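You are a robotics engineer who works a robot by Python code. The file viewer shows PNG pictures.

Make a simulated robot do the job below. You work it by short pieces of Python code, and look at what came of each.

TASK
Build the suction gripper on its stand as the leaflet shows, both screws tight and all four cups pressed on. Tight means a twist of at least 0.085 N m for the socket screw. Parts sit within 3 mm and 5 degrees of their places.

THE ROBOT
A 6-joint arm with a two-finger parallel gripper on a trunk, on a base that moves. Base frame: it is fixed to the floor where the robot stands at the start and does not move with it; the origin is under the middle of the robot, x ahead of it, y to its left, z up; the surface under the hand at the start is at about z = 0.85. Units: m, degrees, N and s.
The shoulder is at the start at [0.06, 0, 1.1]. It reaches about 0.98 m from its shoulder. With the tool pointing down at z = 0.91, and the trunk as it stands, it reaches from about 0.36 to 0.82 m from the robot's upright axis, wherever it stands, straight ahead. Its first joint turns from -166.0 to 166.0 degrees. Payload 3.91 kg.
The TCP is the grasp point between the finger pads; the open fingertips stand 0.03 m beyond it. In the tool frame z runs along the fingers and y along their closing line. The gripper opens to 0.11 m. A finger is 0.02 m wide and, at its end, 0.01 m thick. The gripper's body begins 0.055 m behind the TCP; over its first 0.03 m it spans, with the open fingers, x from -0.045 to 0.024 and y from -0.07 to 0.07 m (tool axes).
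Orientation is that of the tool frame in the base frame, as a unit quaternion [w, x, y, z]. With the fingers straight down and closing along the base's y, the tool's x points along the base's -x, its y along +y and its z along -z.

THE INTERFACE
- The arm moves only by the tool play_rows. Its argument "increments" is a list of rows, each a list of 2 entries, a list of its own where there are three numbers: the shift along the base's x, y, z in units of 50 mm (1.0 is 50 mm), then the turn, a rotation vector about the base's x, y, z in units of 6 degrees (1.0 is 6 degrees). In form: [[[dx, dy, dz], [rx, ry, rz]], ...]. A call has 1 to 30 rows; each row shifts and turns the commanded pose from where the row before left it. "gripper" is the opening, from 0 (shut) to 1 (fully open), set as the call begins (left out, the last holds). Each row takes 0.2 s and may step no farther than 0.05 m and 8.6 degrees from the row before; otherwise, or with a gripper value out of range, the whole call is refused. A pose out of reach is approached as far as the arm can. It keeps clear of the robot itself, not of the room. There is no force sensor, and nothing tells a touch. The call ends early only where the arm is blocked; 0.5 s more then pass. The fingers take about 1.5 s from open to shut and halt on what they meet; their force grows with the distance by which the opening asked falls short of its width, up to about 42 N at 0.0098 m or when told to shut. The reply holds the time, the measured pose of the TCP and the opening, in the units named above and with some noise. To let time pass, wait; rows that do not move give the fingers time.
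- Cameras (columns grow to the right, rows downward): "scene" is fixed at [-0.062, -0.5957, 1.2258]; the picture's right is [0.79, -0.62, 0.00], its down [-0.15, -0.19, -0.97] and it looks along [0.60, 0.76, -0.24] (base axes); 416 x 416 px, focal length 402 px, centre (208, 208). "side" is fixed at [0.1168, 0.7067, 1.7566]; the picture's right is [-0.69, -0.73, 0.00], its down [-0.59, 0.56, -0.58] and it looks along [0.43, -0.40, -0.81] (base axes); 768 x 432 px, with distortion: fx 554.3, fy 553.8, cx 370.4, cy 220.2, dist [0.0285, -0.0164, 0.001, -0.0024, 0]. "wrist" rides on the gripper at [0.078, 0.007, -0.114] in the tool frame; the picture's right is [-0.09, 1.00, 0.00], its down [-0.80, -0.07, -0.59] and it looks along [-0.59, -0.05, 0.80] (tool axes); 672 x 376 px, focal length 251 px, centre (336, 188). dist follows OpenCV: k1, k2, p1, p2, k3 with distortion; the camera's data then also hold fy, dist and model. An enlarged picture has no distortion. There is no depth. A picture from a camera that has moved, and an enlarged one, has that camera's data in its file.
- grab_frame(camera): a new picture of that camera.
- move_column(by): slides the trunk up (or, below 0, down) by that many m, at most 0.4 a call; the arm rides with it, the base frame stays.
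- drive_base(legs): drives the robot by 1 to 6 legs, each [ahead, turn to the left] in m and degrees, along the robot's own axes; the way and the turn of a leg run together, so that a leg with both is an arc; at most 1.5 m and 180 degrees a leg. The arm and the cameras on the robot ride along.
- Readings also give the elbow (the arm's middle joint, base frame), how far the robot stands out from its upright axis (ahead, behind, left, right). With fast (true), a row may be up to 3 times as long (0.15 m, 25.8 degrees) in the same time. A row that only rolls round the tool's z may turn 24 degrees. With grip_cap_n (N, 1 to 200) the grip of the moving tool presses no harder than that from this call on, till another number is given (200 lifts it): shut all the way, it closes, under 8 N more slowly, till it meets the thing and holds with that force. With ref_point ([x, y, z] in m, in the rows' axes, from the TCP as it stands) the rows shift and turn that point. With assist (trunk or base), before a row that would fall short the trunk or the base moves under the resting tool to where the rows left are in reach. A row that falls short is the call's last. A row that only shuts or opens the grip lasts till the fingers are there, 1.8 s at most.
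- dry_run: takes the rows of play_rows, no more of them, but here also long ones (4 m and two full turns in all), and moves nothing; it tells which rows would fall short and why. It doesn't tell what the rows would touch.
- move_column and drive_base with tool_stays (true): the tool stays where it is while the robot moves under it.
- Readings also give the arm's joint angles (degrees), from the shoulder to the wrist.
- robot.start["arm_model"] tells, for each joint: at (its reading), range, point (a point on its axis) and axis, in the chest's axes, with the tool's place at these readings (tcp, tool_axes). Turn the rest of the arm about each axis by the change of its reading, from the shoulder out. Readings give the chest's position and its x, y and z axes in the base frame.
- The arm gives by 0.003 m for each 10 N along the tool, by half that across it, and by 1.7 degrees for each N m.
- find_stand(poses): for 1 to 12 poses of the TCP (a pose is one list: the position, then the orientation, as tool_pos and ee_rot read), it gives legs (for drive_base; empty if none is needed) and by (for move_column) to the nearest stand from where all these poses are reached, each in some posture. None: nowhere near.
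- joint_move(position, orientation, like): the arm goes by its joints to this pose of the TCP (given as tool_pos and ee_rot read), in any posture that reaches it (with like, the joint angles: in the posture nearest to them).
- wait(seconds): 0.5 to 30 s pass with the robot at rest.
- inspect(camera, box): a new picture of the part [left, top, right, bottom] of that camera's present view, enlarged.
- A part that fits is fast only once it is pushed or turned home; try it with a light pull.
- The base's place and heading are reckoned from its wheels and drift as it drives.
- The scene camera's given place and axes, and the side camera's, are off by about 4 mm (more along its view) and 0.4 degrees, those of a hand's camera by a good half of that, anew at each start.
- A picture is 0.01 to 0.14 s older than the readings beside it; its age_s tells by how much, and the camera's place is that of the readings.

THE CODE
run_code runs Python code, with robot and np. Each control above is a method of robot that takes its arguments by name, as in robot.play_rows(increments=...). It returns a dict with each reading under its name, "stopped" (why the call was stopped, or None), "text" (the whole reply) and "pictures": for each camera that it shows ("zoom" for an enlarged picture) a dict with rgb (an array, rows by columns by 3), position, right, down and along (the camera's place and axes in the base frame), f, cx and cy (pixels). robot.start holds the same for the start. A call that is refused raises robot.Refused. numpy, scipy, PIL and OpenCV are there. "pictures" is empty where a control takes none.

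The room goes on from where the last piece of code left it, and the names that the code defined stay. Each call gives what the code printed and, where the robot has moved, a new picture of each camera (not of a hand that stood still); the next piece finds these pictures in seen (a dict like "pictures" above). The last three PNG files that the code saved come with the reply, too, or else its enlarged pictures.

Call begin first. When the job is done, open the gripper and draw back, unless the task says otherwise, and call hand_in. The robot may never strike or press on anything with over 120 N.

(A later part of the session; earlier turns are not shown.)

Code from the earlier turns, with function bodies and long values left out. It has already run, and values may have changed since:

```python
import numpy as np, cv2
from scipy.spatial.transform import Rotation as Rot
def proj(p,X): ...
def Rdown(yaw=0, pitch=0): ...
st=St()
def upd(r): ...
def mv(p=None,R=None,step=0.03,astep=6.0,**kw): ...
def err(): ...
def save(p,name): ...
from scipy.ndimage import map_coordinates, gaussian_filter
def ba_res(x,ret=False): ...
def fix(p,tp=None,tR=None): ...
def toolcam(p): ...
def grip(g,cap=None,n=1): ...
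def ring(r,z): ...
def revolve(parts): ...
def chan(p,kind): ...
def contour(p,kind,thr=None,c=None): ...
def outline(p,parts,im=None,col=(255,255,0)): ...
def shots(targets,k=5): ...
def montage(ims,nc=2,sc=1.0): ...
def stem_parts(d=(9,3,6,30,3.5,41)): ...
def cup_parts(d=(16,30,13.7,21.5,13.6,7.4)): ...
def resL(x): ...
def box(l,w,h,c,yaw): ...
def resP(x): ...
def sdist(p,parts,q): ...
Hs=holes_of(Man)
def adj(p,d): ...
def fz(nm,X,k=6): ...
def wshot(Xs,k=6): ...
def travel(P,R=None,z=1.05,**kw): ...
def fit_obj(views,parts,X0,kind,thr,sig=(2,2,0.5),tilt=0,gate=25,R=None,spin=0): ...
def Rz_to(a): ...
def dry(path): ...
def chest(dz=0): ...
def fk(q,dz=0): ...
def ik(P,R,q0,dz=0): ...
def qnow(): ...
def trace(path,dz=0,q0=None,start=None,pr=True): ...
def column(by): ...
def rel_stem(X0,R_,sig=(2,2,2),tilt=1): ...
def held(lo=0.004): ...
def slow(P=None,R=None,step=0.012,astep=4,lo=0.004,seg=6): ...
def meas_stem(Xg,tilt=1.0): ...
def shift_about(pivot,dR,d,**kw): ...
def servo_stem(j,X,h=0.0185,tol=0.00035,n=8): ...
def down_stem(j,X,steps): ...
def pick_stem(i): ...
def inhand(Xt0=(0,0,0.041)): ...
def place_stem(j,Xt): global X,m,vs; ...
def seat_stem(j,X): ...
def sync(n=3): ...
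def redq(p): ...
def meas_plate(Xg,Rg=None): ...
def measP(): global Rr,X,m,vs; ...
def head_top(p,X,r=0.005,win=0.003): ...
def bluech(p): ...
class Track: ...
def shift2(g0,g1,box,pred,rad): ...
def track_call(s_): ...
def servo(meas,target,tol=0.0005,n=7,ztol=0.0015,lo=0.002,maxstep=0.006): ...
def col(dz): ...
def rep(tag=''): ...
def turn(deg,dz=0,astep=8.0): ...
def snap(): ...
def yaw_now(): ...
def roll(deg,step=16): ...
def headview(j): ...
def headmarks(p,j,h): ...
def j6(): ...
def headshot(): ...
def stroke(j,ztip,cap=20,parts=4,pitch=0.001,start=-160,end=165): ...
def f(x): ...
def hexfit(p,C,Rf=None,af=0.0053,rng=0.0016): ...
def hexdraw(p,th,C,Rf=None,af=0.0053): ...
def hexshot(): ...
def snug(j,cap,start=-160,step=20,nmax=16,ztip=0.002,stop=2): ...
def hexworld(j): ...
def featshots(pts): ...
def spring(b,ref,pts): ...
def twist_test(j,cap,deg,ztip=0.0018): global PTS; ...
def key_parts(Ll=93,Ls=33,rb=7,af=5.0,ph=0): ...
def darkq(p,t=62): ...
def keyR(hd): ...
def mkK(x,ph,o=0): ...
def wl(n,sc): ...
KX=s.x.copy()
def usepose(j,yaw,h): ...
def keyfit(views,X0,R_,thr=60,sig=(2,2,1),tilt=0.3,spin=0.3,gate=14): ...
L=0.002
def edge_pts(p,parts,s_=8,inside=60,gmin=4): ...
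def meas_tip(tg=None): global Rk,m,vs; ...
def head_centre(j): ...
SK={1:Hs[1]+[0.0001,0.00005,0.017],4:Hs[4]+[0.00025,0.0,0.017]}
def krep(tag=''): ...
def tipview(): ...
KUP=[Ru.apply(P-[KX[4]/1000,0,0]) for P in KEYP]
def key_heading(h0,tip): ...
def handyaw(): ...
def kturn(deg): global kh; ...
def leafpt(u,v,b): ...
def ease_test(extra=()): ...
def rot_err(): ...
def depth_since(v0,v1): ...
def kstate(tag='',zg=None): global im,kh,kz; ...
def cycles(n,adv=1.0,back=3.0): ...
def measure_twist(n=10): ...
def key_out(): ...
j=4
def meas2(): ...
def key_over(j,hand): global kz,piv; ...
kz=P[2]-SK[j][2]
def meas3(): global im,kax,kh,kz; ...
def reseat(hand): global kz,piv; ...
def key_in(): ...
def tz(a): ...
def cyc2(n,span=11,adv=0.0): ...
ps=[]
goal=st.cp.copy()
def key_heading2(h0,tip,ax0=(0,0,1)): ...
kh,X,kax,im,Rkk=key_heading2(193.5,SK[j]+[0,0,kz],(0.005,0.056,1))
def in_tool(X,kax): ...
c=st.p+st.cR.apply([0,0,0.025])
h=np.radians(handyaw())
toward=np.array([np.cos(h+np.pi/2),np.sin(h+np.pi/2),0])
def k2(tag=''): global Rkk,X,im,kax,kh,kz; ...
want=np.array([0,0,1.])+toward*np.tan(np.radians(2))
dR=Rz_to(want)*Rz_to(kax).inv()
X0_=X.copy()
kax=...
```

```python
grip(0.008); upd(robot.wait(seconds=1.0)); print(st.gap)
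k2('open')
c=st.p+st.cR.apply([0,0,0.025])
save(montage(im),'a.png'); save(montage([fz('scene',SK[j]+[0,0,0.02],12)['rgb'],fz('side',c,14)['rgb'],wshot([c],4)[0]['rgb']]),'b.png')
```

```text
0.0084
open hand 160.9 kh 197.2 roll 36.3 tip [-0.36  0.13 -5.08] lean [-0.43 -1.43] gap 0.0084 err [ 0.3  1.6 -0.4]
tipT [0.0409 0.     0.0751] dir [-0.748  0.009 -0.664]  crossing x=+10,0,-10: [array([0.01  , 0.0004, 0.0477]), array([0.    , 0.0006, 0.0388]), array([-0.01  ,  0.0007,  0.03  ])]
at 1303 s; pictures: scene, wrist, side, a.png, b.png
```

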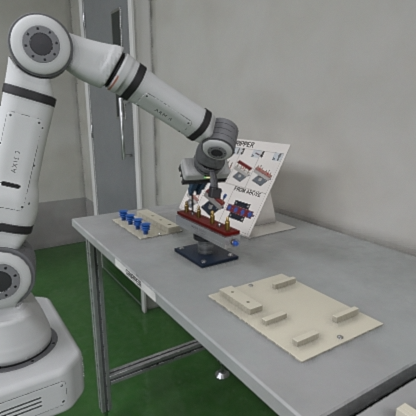

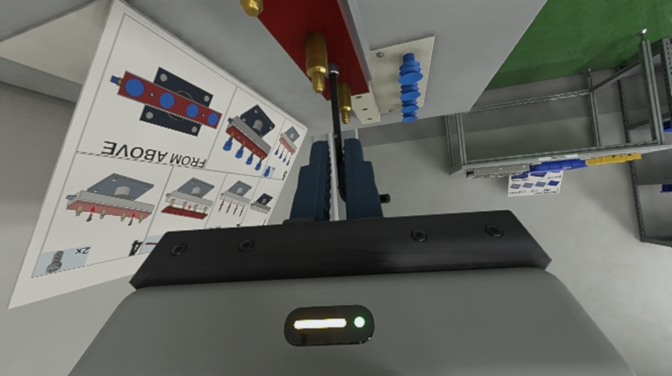

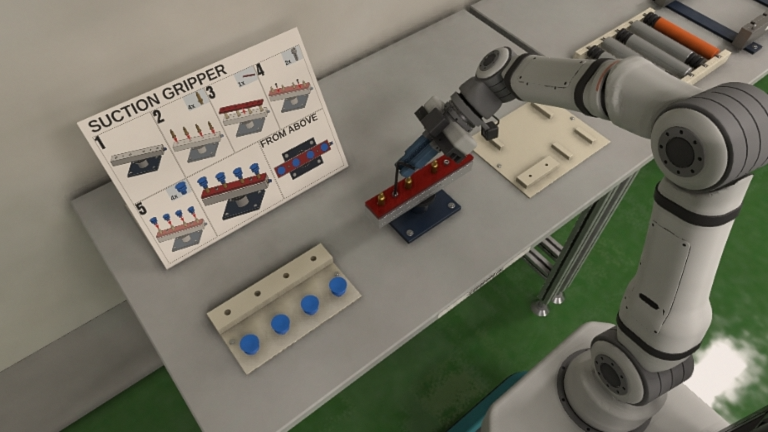

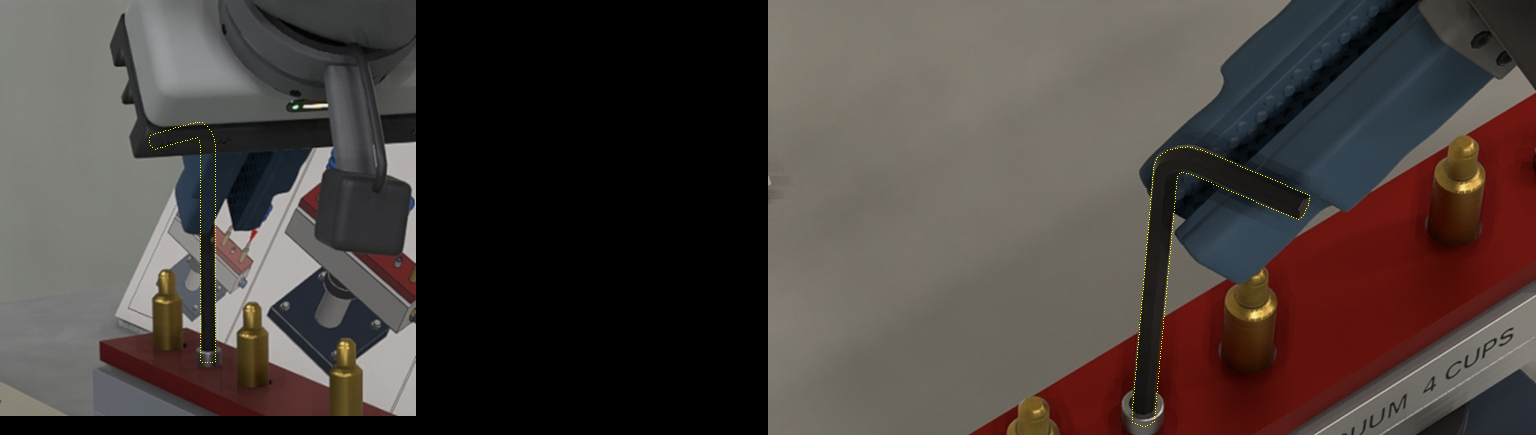

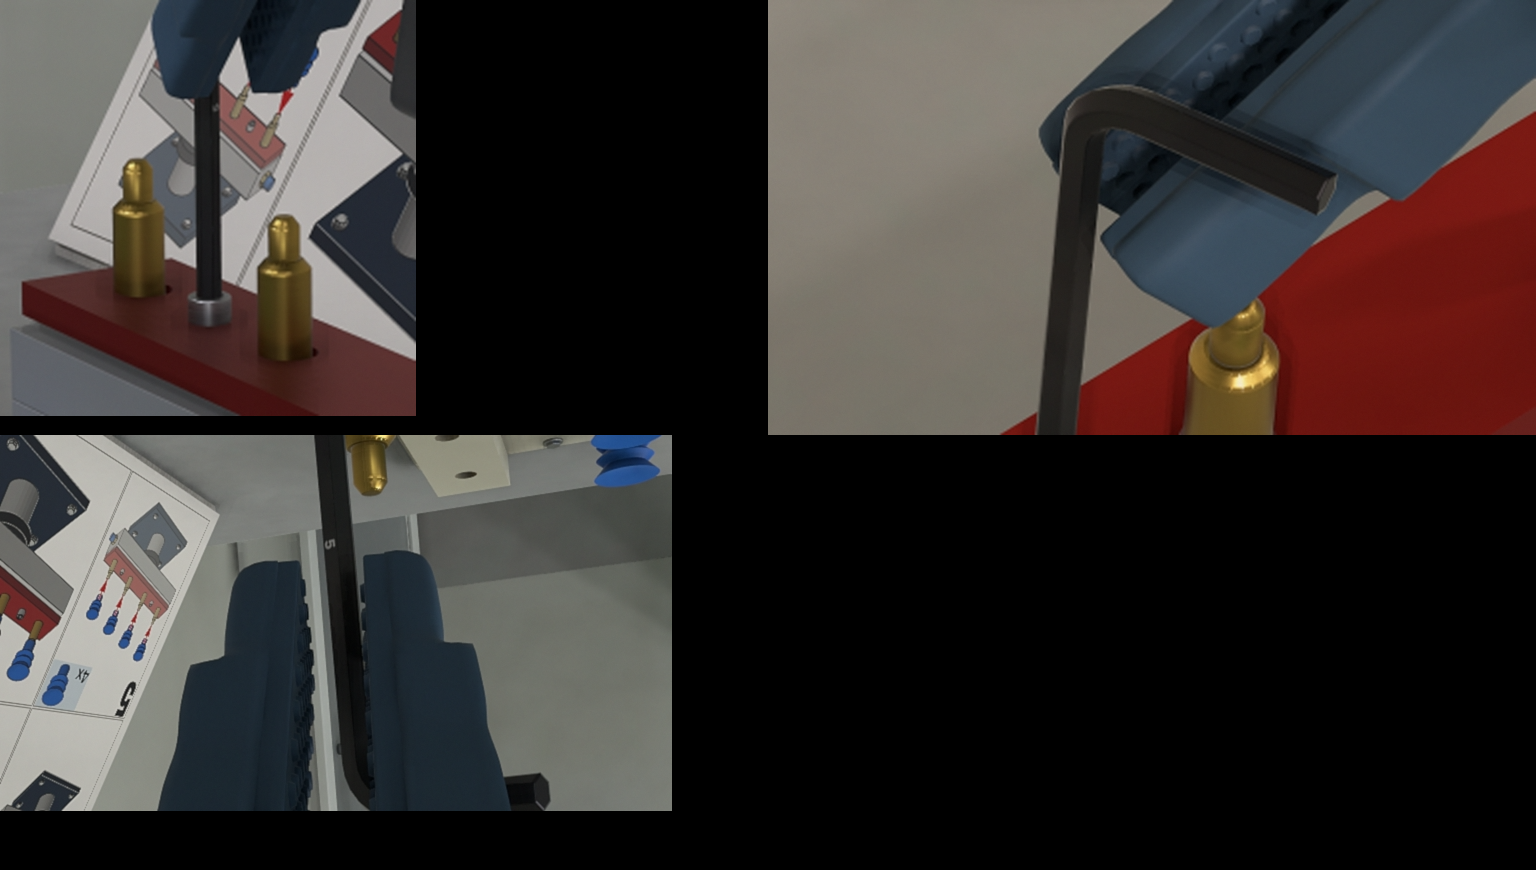

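```python
grip(0.013); upd(robot.wait(seconds=0.7)); print(st.gap); k2('open2')
tipT_orig=np.array([0.0398,0,0.0766])
tipTn=np.array([0.0321,0,0.0533])
tipW=SK[j]+[0,0,-0.0042]
Rn_=Rz_to(kax)*Rdown(kh-30-90,40)
Pn_=tipW-Rn_.apply(tipTn); print(Pn_,st.cp,Pn_-st.cp)
p0,R_0=st.cp.copy(),st.cR; rv=(Rn_*R_0.inv()).as_rotvec()
for f in (0.5,1.0):
    mv(p0+(Pn_-p0)*f,Rot.from_rotvec(rv*f)*R_0,step=0.003,astep=1.5); k2('mv')
c=st.p+st.cR.apply([0,0,0.02])
save(montage(im),'a.png'); save(montage([fz('scene',SK[j]+[0,0,0.03],10)['rgb'],fz('side',c,12)['rgb'],wshot([c],3)[0]['rgb']]),'b.png')
```

```text
0.0137
open2 hand 160.9 kh 197.2 roll 36.3 tip [-0.22 -0.07 -4.31] lean [-2.16 -1.99] gap 0.0137 err [ 0.4  1.6 -0.6]
tipT [ 0.0403 -0.0001  0.0744] dir [-0.735  0.035 -0.677]  crossing x=+10,0,-10: [array([0.01  , 0.0014, 0.0464]), array([0.    , 0.0019, 0.0372]), array([-0.01  ,  0.0023,  0.028 ])]
[0.5418 0.2216 1.0091] [0.5362 0.202  1.0273] [ 0.0056  0.0196 -0.0183]
mv hand 164.0 kh 197.1 roll 33.1 tip [-0.01 -0.14 -3.41] lean [-2.86 -1.96] gap 0.0137 err [ 1.  -0.  -0.7]
tipT [0.0342 0.0007 0.0635] dir [-0.688  0.027 -0.725]  crossing x=+10,0,-10: [array([0.01  , 0.0016, 0.038 ]), array([0.    , 0.002 , 0.0274]), array([-0.01  ,  0.0024,  0.0169])]
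mv hand 167.2 kh 196.7 roll 29.5 tip [-0.46  0.41 -5.93] lean [-1.6  -3.31] gap 0.0137 err [ 0.4  0.8 -0.6]
tipT [0.0333 0.0008 0.0538] dir [-0.627 -0.015 -0.779]  crossing x=+10,0,-10: [array([0.01  , 0.0003, 0.0248]), array([0.    , 0.0001, 0.0124]), array([-0.01  , -0.0002, -0.    ])]
at 1309 s; pictures: scene, wrist, side, a.png, b.png
```

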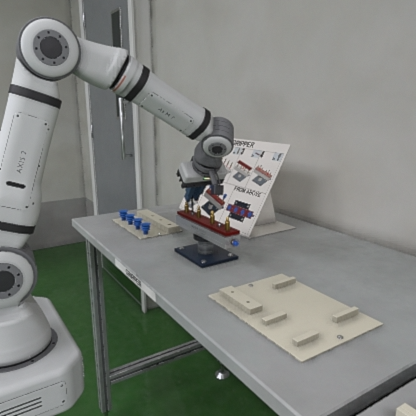

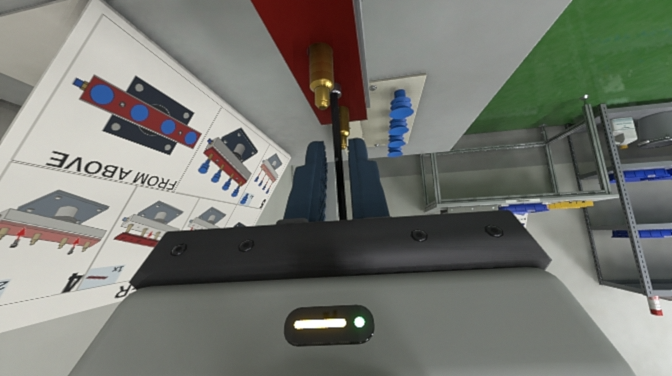

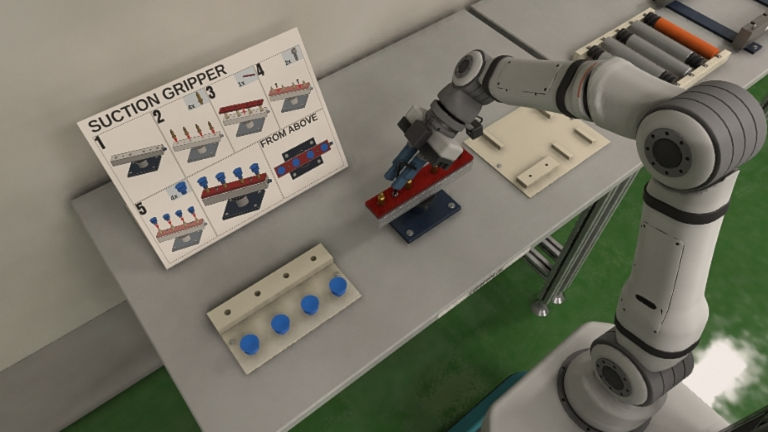

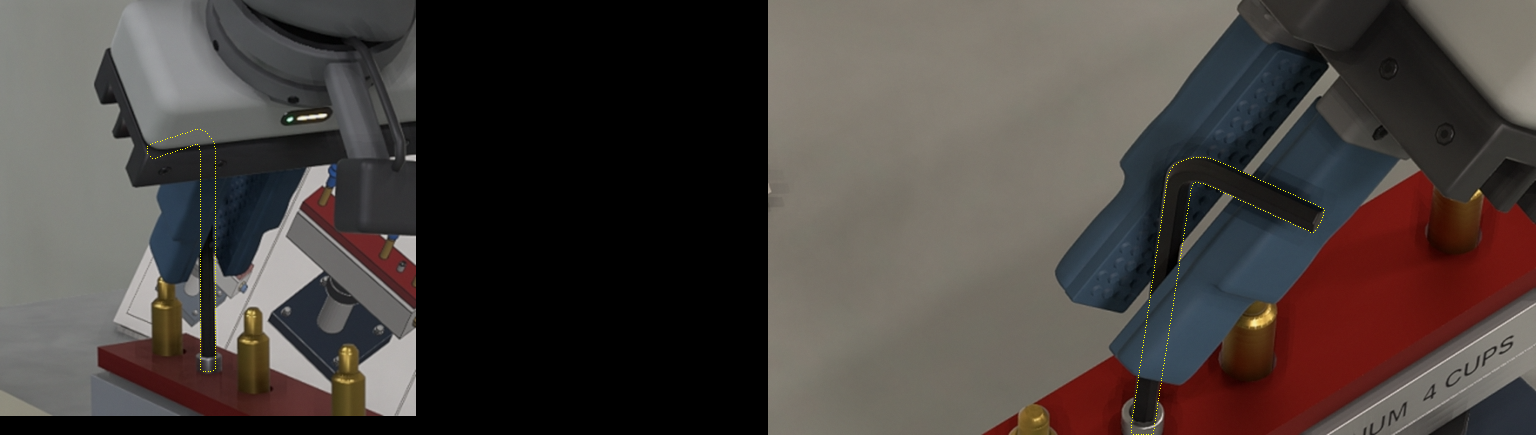

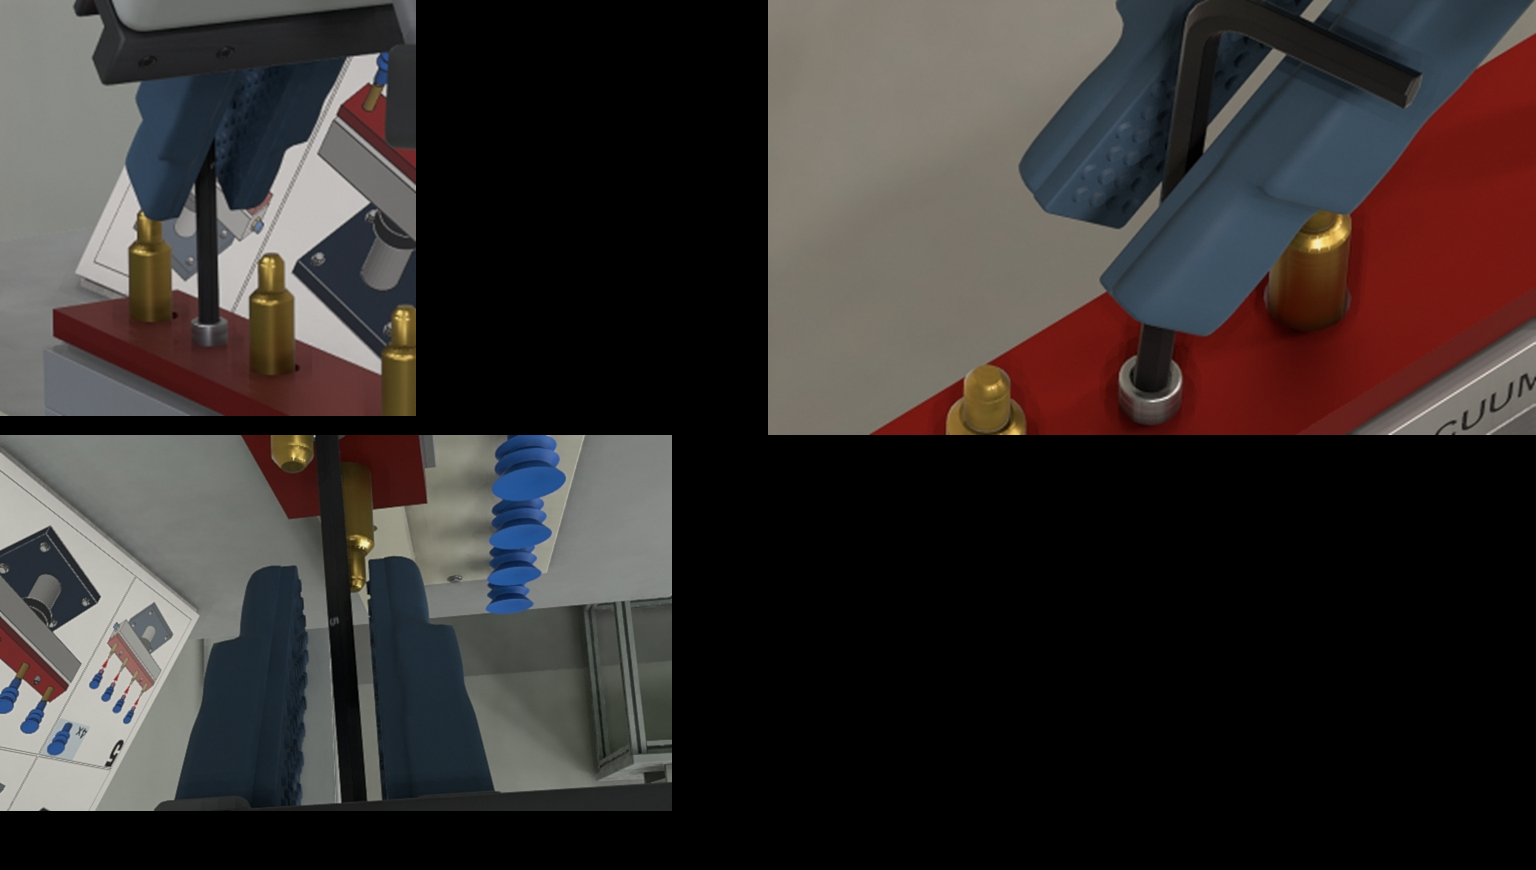

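```python
grip(0,200); upd(robot.wait(seconds=1.0)); print(st.gap); kz=-0.0035; k2('shut')
Rg=st.cR
# plumb: bring the hand to its nominal pitch about the tip
Rp=Rdown(handyaw()-90,40); shift_about(SK[j]+[0,0,-0.002],Rp*st.cR.inv(),np.zeros(3),astep=1.0); kax=(Rp*Rg.inv()).apply(kax); kz=-0.0035; k2('plumb')
col(0.004); kz=0.0005; k2('up'); col(0.006); kz=0.0065; k2('up')
save(montage(im),'a.png'); save(montage([fz('scene',SK[j]+[0,0,0.03],10)['rgb'],fz('side',SK[j]+[0,0,0.03],12)['rgb'],wshot([SK[j]+[0,0,0.01]],4)[0]['rgb']]),'b.png')
```

```text
0.0044
shut hand 167.2 kh 197.3 roll 30.1 tip [ 0.03 -0.16 -3.45] lean [-2.06 -2.03] gap 0.0044 err [-0.1  1.  -0.7]
tipT [ 0.032  -0.0004  0.0515] dir [-0.642 -0.002 -0.766]  crossing x=+10,0,-10: [array([ 0.01  , -0.0004,  0.0253]), array([ 0.    , -0.0005,  0.0134]), array([-0.01  , -0.0005,  0.0015])]
plumb hand 167.2 kh 197.7 roll 30.5 tip [ 0.09 -0.21 -3.4 ] lean [ 0.25 -0.04] gap 0.0044 err [0.7 1.1 0.1]
tipT [0.0327 0.0003 0.0519] dir [-0.643 -0.004 -0.766]  crossing x=+10,0,-10: [array([0.01  , 0.0001, 0.0249]), array([0.   , 0.   , 0.013]), array([-0.01 , -0.   ,  0.001])]
up hand 167.2 kh 197.6 roll 30.4 tip [ 0.32 -0.06  0.57] lean [ 0.1  -0.19] gap 0.0044 err [ 0.1  0.2 -1.3]
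tipT [ 0.0309 -0.0003  0.0516] dir [-0.641 -0.002 -0.768]  crossing x=+10,0,-10: [array([ 0.01  , -0.0004,  0.0266]), array([ 0.    , -0.0004,  0.0146]), array([-0.01  , -0.0005,  0.0026])]
up hand 167.2 kh 197.8 roll 30.6 tip [0.6  0.03 6.4 ] lean [ 0.1  -0.25] gap 0.0044 err [1.4 0.7 0. ]
tipT [0.0323 0.0006 0.0524] dir [-0.64  -0.003 -0.768]  crossing x=+10,0,-10: [array([0.01  , 0.0005, 0.0256]), array([0.    , 0.0004, 0.0135]), array([-0.01  ,  0.0004,  0.0015])]
at 1316 s; pictures: scene, wrist, side, a.png, b.png
```

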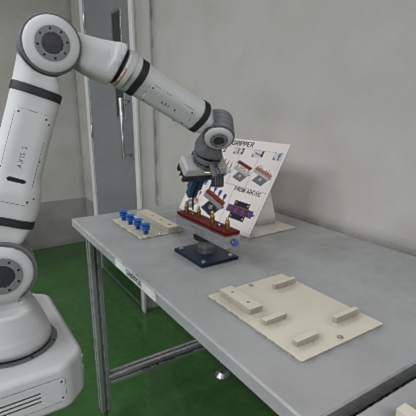

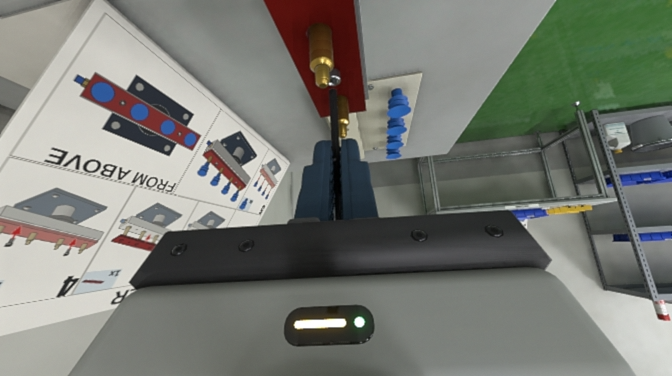

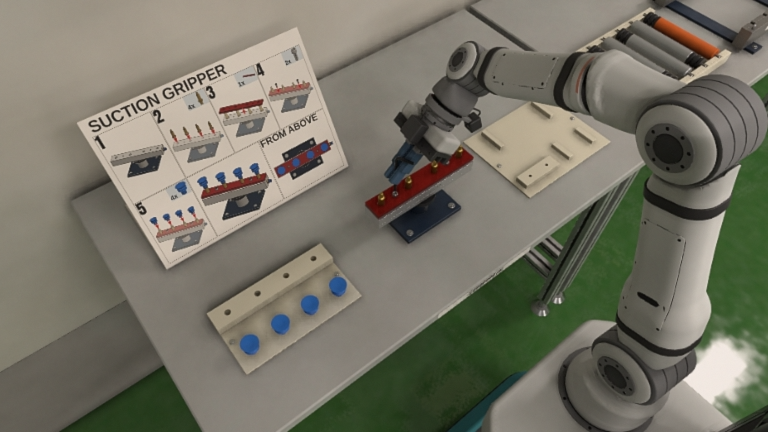

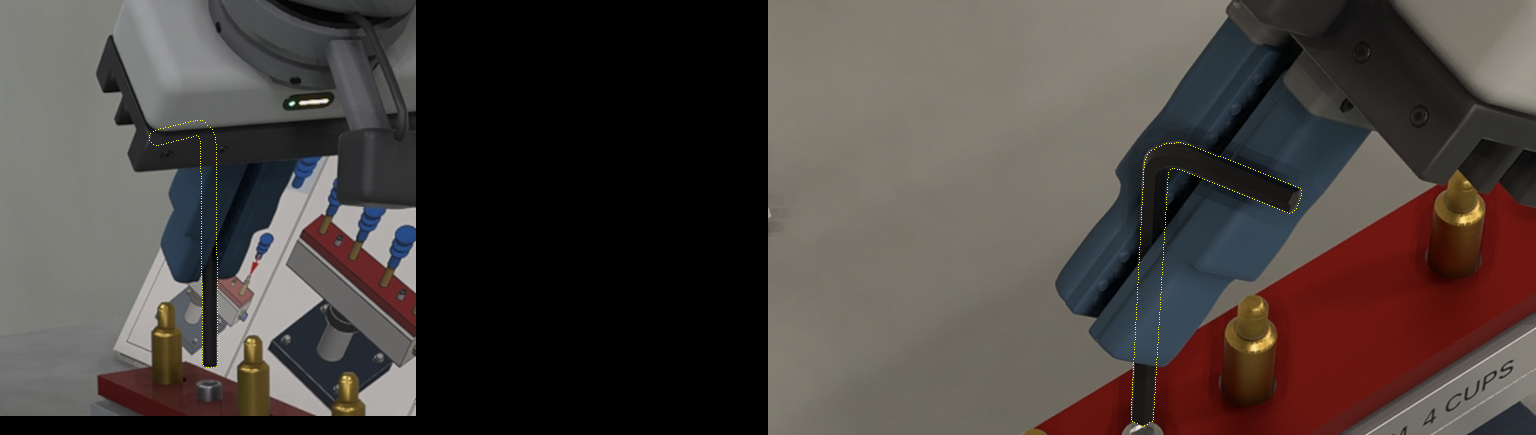

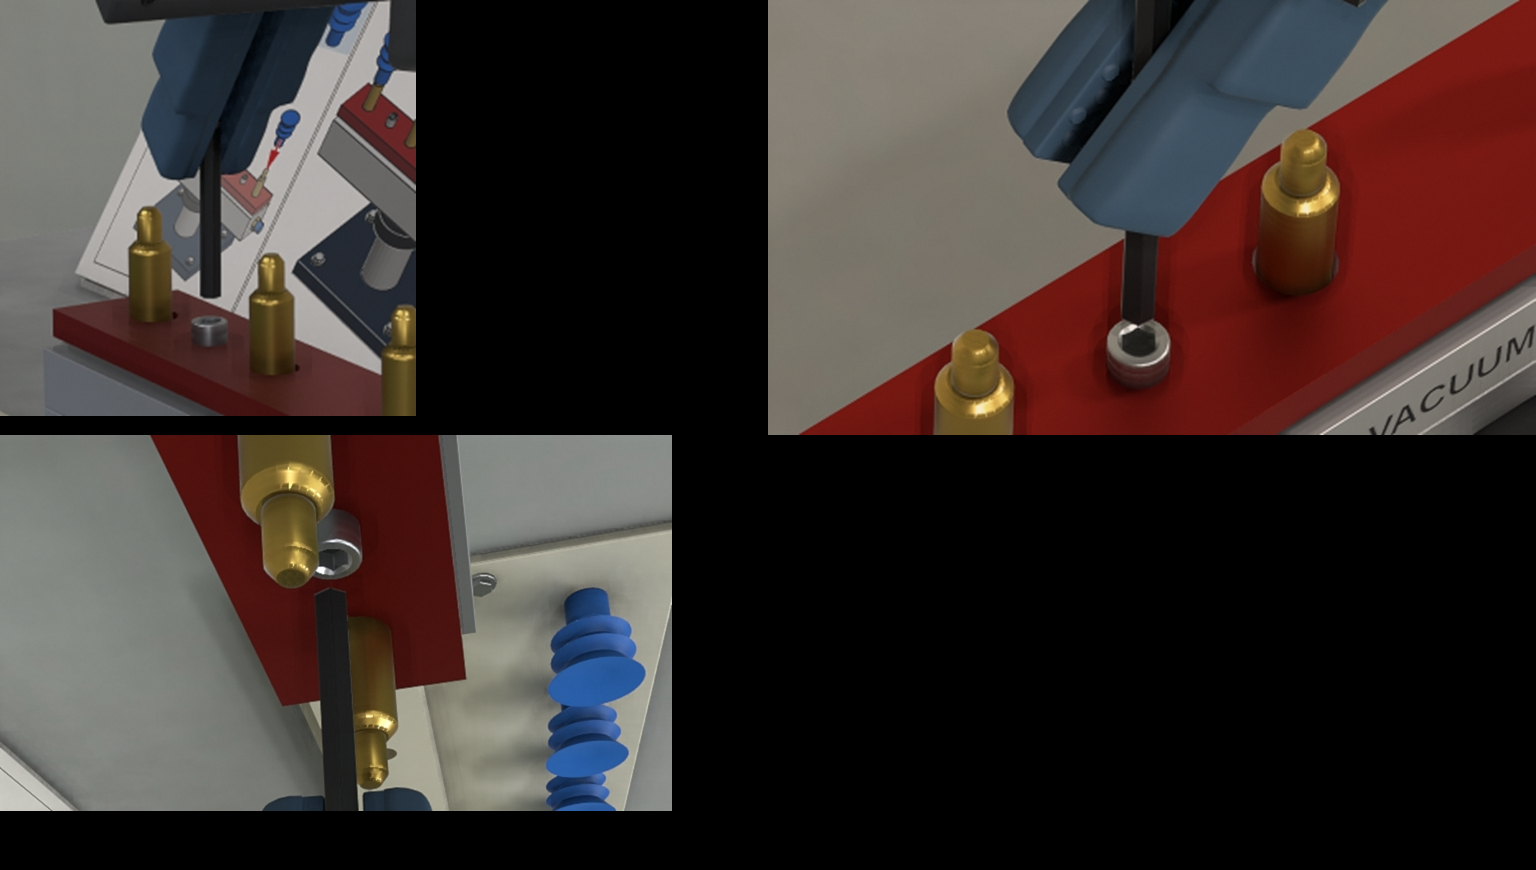

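```python
tipT=np.array([0.032,0,0.052])
def meas3():
    global kh,kz,im,kax,X
    g=st.p+st.R.apply(tipT)
    kh,X,kax,im,_=key_heading2(handyaw()%360+kroll,np.r_[(SK[j]+0)[:2]*0.5+g[:2]*0.5,SK[j][2]+kz],st.cR.apply([-0.641,0,-0.767])); kz=X[2]-SK[j][2]; return X
kroll=30.5
def k3(tag='',zg=None):
    global kz,kroll
    upd(robot.wait(seconds=0.5)); held(L)
    if zg is not None: kz=zg
    meas3(); kroll=(kh-handyaw())%360
    print(tag,'hand',round(handyaw()%360,1),'kh',round(kh%360,1),'roll',round(kroll,1),'tip',((X-SK[j])*1000).round(2),'lean',np.degrees(kax[:2]).round(2),'gap',st.gap,'err',err()[0].round(1),'rz',rot_err()[2].round(2))
col(-0.0034); k3('',0.003)
P=servo(meas3,SK[j]+[0,0,0.003],tol=0.0003,n=16,ztol=0.0015)
piv=np.r_[(st.cp+st.off)[:2],SK[j][2]]
def key_in():
    col(-(kz-0.0001)); k3('a',0.0)
    for k in range(5):
        z0=kz
        if kz<-0.0028: return True
        col(-0.001); k3('b',kz-0.0008)
        if z0-kz<0.0003 and k>=1: print('hang'); return False
    return kz<-0.0028
ok=key_in()
if ok:
    for k in range(7):
        tz(-3); k3('t%d'%k)
        if kz>-0.0018 or kroll>38.5 or np.linalg.norm(err()[0][:2])>3: break
save(montage(im),'a.png')
```

```text
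hand 167.2 kh 197.8 roll 30.6 tip [ 0.66 -0.09  3.13] lean [ 0.13 -0.13] gap 0.0044 err [ 0.3 -0.2  0.1] rz 0.26
  err mm [ 0.63 -0.09  0.16]
  err mm [ 0.38 -0.13 -0.17]
  err mm [-0.83 -0.2   0.37]
  err mm [-0.03 -0.37  0.59]
  err mm [-0.46  0.25 -0.07]
  err mm [-0.62 -0.11 -0.19]
  err mm [0.18 0.43 0.02]
  err mm [ 0.53  0.24 -2.24]
  err mm [ 0.46  0.72 -2.49]
  err mm [-0.51  0.62 -2.12]
  err mm [-0.34  0.61 -1.59]
  err mm [-0.4  -0.7  -1.83]
  err mm [-0.71  0.15 -2.3 ]
  err mm [-0.37 -0.08 -1.64]
  err mm [-0.06 -0.14 -0.28]
a hand 167.2 kh 195.9 roll 28.7 tip [-0.04  0.27 -0.82] lean [ 1.85 -1.94] gap 0.0044 err [ 1.5 -0.4  0.2] rz 0.19
b hand 167.2 kh 196.3 roll 29.1 tip [ 0.21  0.12 -1.13] lean [ 1.18 -1.31] gap 0.0044 err [1.6 0.1 0. ] rz 0.2
b hand 167.2 kh 196.3 roll 29.1 tip [ 0.33  0.18 -2.61] lean [ 1.29 -1.36] gap 0.0044 err [ 1.8  0.8 -0.1] rz 0.23
b hand 167.2 kh 196.4 roll 29.2 tip [-0.06  0.24 -3.15] lean [ 1.28 -1.36] gap 0.0044 err [ 0.2  0.5 -0.1] rz 0.16
t0 hand 164.2 kh 193.5 roll 29.3 tip [-0.19  0.22 -3.03] lean [ 1.29 -1.32] gap 0.0044 err [1.2 0.2 0. ] rz 0.4
t1 hand 161.2 kh 190.6 roll 29.4 tip [-0.23  0.6  -2.52] lean [ 1.27 -0.83] gap 0.0044 err [1.8 0.7 0.2] rz 0.27
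t2 hand 158.2 kh 187.4 roll 29.2 tip [-0.28  0.32 -2.74] lean [ 1.37 -0.98] gap 0.0044 err [ 2.   0.3 -0.1] rz 0.42
t3 hand 155.2 kh 184.4 roll 29.2 tip [-0.36  0.6  -2.3 ] lean [ 1.5  -0.89] gap 0.0044 err [0.6 0.8 0.7] rz 0.55
t4 hand 152.2 kh 181.0 roll 28.8 tip [-0.21  0.38 -2.56] lean [ 1.16 -1.14] gap 0.0044 err [ 0.9 -0.2  0.8] rz 0.13
t5 hand 149.2 kh 178.0 roll 28.8 tip [ 0.15 -0.07 -2.06] lean [ 1.16 -1.27] gap 0.0044 err [ 1.4 -0.9  1. ] rz 0.42
t6 hand 146.2 kh 174.9 roll 28.7 tip [-0.31  0.43 -2.16] lean [ 1.16 -0.89] gap 0.0044 err [2.4 0.7 1.2] rz 0.12
at 1355 s; pictures: scene, wrist, side, a.png
```

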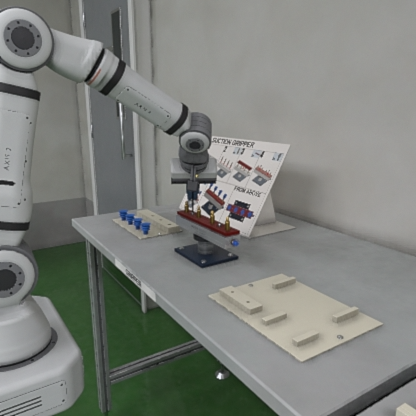

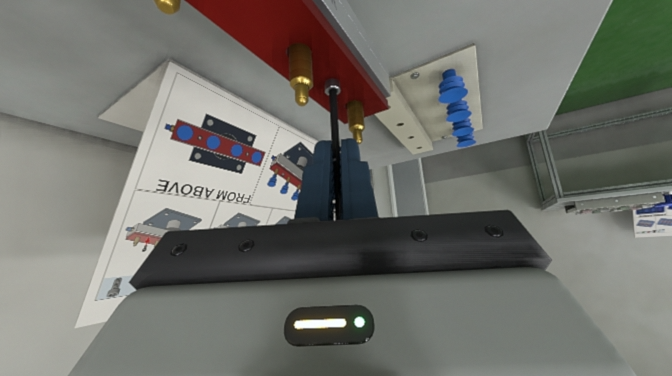

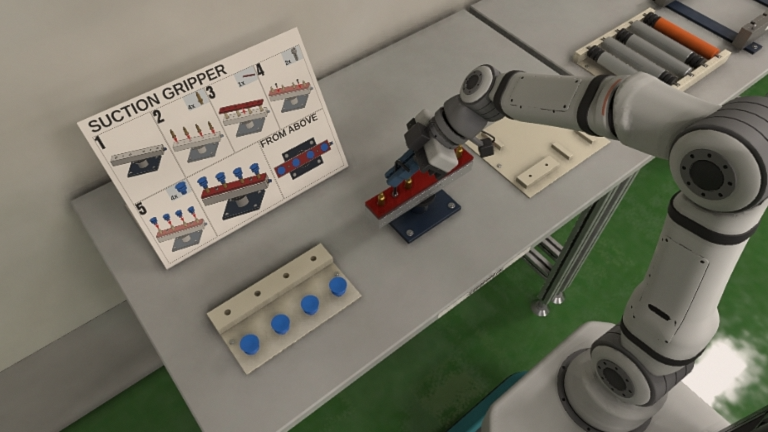

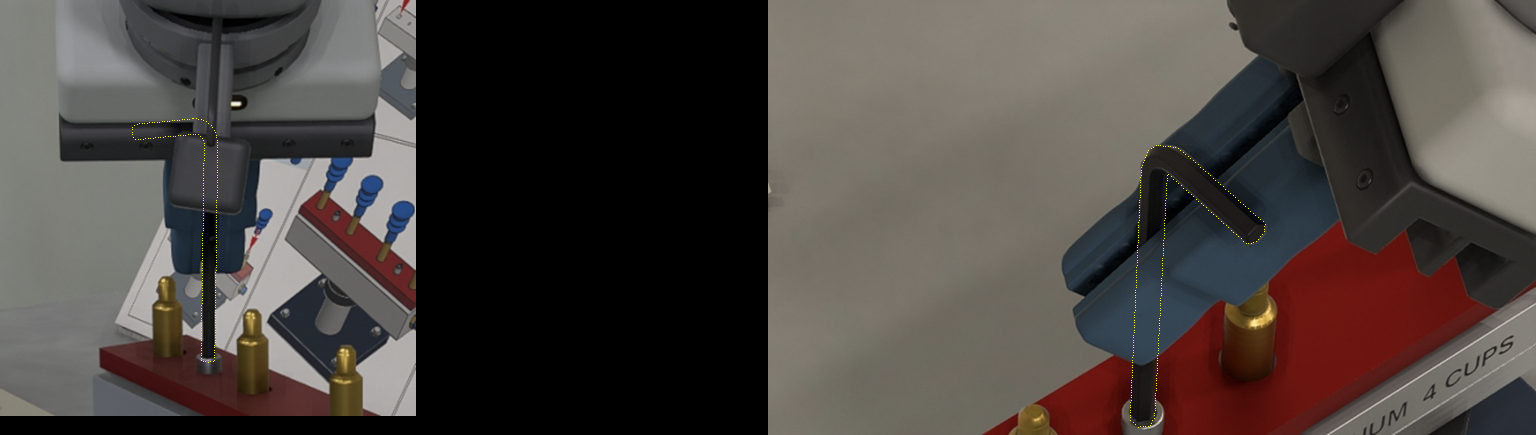

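```python
print((st.p+st.R.apply(tipT)-SK[j])*1000,(st.cp+st.cR.apply(tipT)-SK[j])*1000)
vv=[fz('scene',SK[j]+[0,0,0.004],24),fz('side',SK[j]+[0,0,0.004],24),wshot([SK[j]],6)[0]]
save(montage([p['rgb'] for p in vv]),'c.png')
```

```text
[1.5422 0.4567 0.1285] [-0.7737 -0.5271 -1.1072]
at 1355 s; pictures: c.png
```

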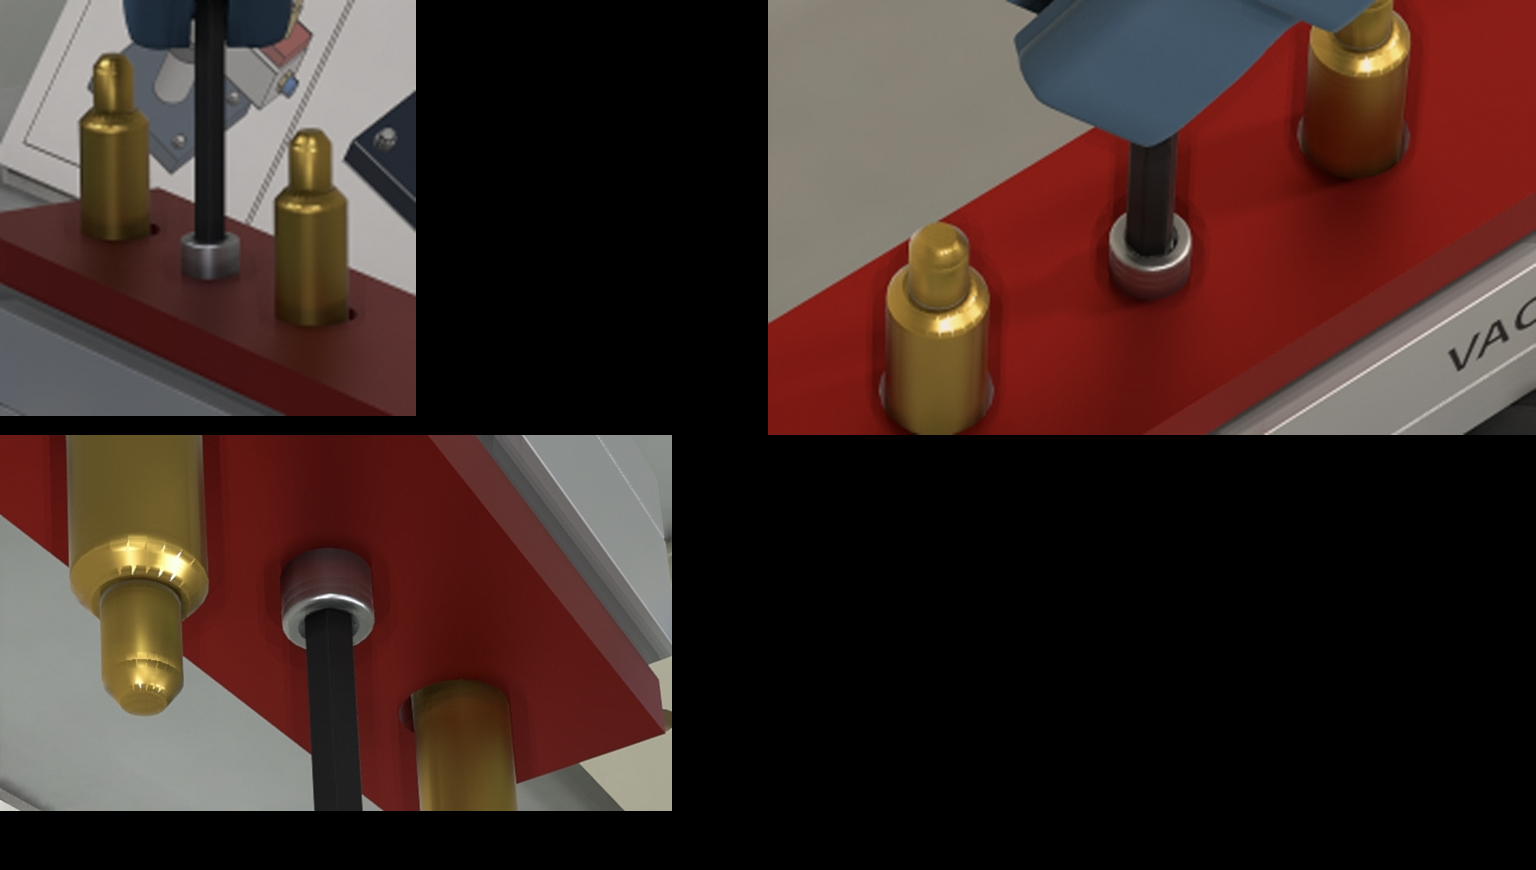

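```python
col(0.007)
w=wshot([SK[j]],6)[0]; th,C,sc=hexfit(w,Hs[j]+[0,0,0.0163],rng=0.002); print('wrist',th,sc)
def key_fit(h0,tip,ax0,tilt=0.25):
    vs=[fz('scene',tip+[0,0,0.06],7),fz('side',tip+[0,0,0.07],8)]
    best=[]
    for h in np.arange(h0-15,h0+15.1,1.0):
        pts=tip+(Rz_to(ax0)*Rot.from_euler('z',h,degrees=True)).apply(np.c_[np.linspace(0.012,0.031,12),np.zeros(12),np.full(12,KX[4]/1000)])
        p=vs[1]; uv=proj(p,pts); best.append((map_coordinates(gaussian_filter(p['rgb'].max(2).astype(np.float32),3),[uv[:,1]-.5,uv[:,0]-.5],order=1,mode='nearest').mean(),h))
    h=min(best)[1]; X=tip
    for s_ in (8,5,4,3):
        Rk=Rz_to(ax0)*Rot.from_euler('z',h,degrees=True)
        mm=[Rk.apply(P)+X for P in KUP]
        X,Rk,m,q=fit_obj(vs,KUP,X,lambda p:edge_pts(p,mm,s_,inside=50,gmin=2.5),0,sig=(1,1,1),tilt=tilt*0.2,spin=10,R=Rk,gate=30)
        xa=Rk.apply([1,0,0]); h=np.degrees(np.arctan2(xa[1],xa[0]))
    return h,X,Rk.apply([0,0,1]),[outline(p,m) for p in vs]
dirT=np.array([-0.641,-0.003,-0.767])
def meas3():
    global kh,kz,im,kax,X
    g=(st.p+st.R.apply(tipT)+st.cp+st.cR.apply(tipT))/2
    kh,X,kax,im=key_fit(handyaw()%360+kroll,g,st.cR.apply(dirT)); kz=X[2]-SK[j][2]; return X
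def k3(tag='',zg=None):
    global kroll
    upd(robot.wait(seconds=0.5)); held(L)
    meas3(); kroll=(kh-handyaw())%360
    print(tag,'hand',round(handyaw()%360,1),'kh',round(kh%360,1),'roll',round(kroll,1),'tip',((X-SK[j])*1000).round(2),'read',((st.p+st.R.apply(tipT)-SK[j])*1000).round(1),'lean',np.degrees(kax[:2]).round(2),'gap',st.gap,'err',err()[0].round(1),'rz',rot_err()[2].round(2))
sync(2); k3('up')
save(montage([hexdraw(w,th,C)]+im),'a.png')
```

```text
wrist 47.56451096284506 0.7097603505537001
sync [2.3 0.6 0. ] [0.23 0.17 0.12]
up hand 146.3 kh 175.3 roll 29.0 tip [1.3  0.46 5.73] read [1.4 0.4 6.3] lean [ 0.25 -0.42] gap 0.0044 err [ 0.  -0.2  0.4] rz 0.06
at 1358 s; pictures: scene, wrist, side, a.png
```

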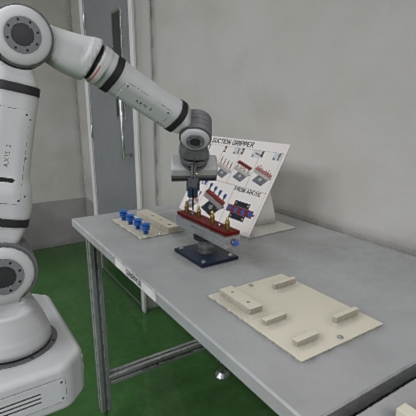

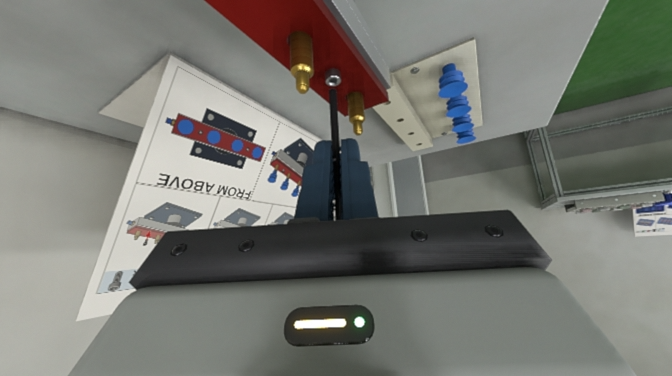

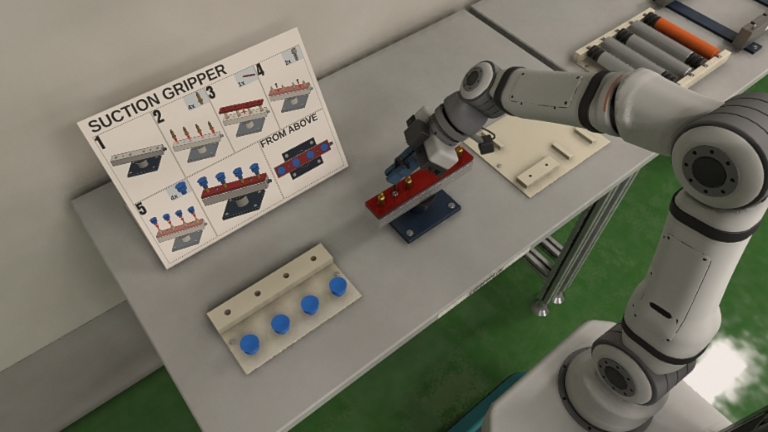

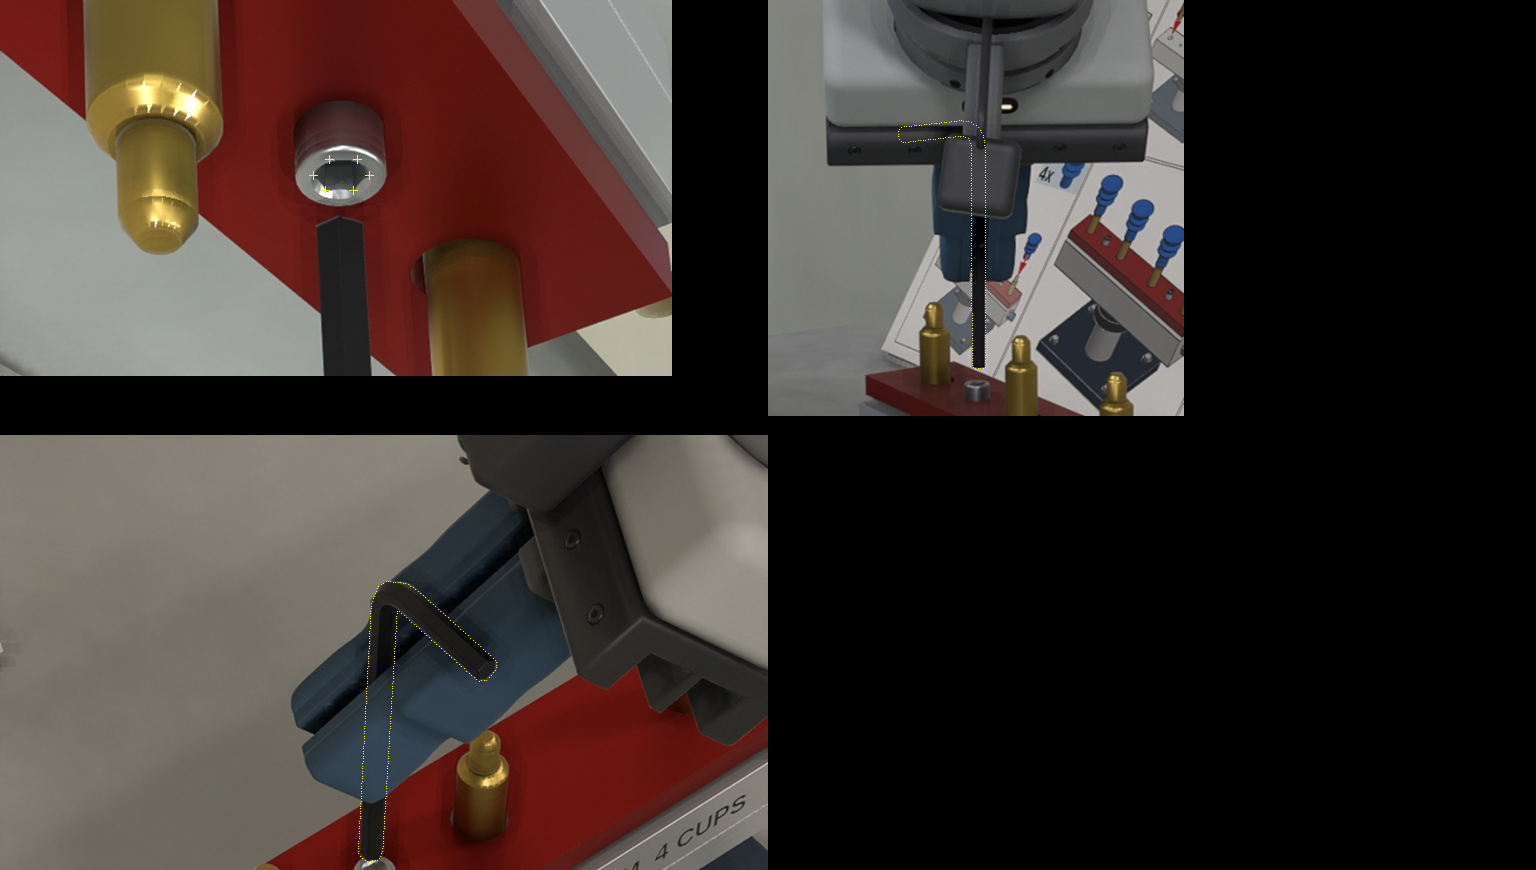

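```python
def reseat(hand):
    global piv
    X=meas3().copy(); R_=Rz_to(Rdown(hand-90,40).apply(dirT)).inv()*Rdown(hand-90,40)
    dR=R_*st.cR.inv(); n=max(1,int(np.ceil(np.degrees(dR.magnitude())/15)))
    for k in range(n): shift_about(X,Rot.from_rotvec(dR.as_rotvec()/n),np.zeros(3),astep=3,step=0.008)
    upd(robot.wait(seconds=0.5)); X=meas3()
    mv(st.cp+SK[j]+[0,0,0.0035]-X,step=0.003)
    P=servo(meas3,SK[j]+[0,0,0.003],tol=0.0003,n=16,ztol=0.0015)
    piv=np.r_[(st.cp+st.off)[:2],SK[j][2]]; k3('over'); print('piv',(piv-SK[j])*1000)
reseat(168)
ok=key_in(); print(ok)
save(montage(im),'a.png')
```

```text
err mm [-0.39  0.23  1.27]
  err mm [-0.21  0.28 -0.68]
  err mm [ 0.82 -0.26 -0.03]
  err mm [ 0.37  0.38 -0.22]
  err mm [-0.   -0.36  0.23]
  err mm [-0.52  0.31 -0.32]
  err mm [-0.85 -0.32  0.29]
  err mm [-0.59 -0.2   0.72]
  err mm [-0.4  -0.12  0.24]
  err mm [-0.19 -0.08 -0.3 ]
over hand 168.0 kh 197.2 roll 29.2 tip [-0.16 -0.05  2.76] read [-0.7 -1.2  3.6] lean [-0.  0.] gap 0.0044 err [-0.6 -1.7  0.7] rz -0.08
piv [-0.0187 -0.0078  0.    ]
a hand 168.0 kh 197.2 roll 29.2 tip [-0.57 -0.1  -0.35] read [-0.3  0.3  0.2] lean [0.   0.01] gap 0.0044 err [-0.1 -0.1  0. ] rz -0.06
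b hand 168.0 kh 196.5 roll 28.5 tip [-0.37  0.02 -0.84] read [-2.3  0.8 -1.3] lean [-0.01  0.  ] gap 0.0044 err [-2.2  0.3 -0.5] rz 0.05
b hand 168.0 kh 196.7 roll 28.7 tip [-0.42  0.01 -0.88] read [-2.4  0.8 -1.2] lean [-0.01  0.  ] gap 0.0044 err [-2.3  0.3  0.6] rz 0.05
hang
False
at 1380 s; pictures: scene, wrist, side, a.png
```

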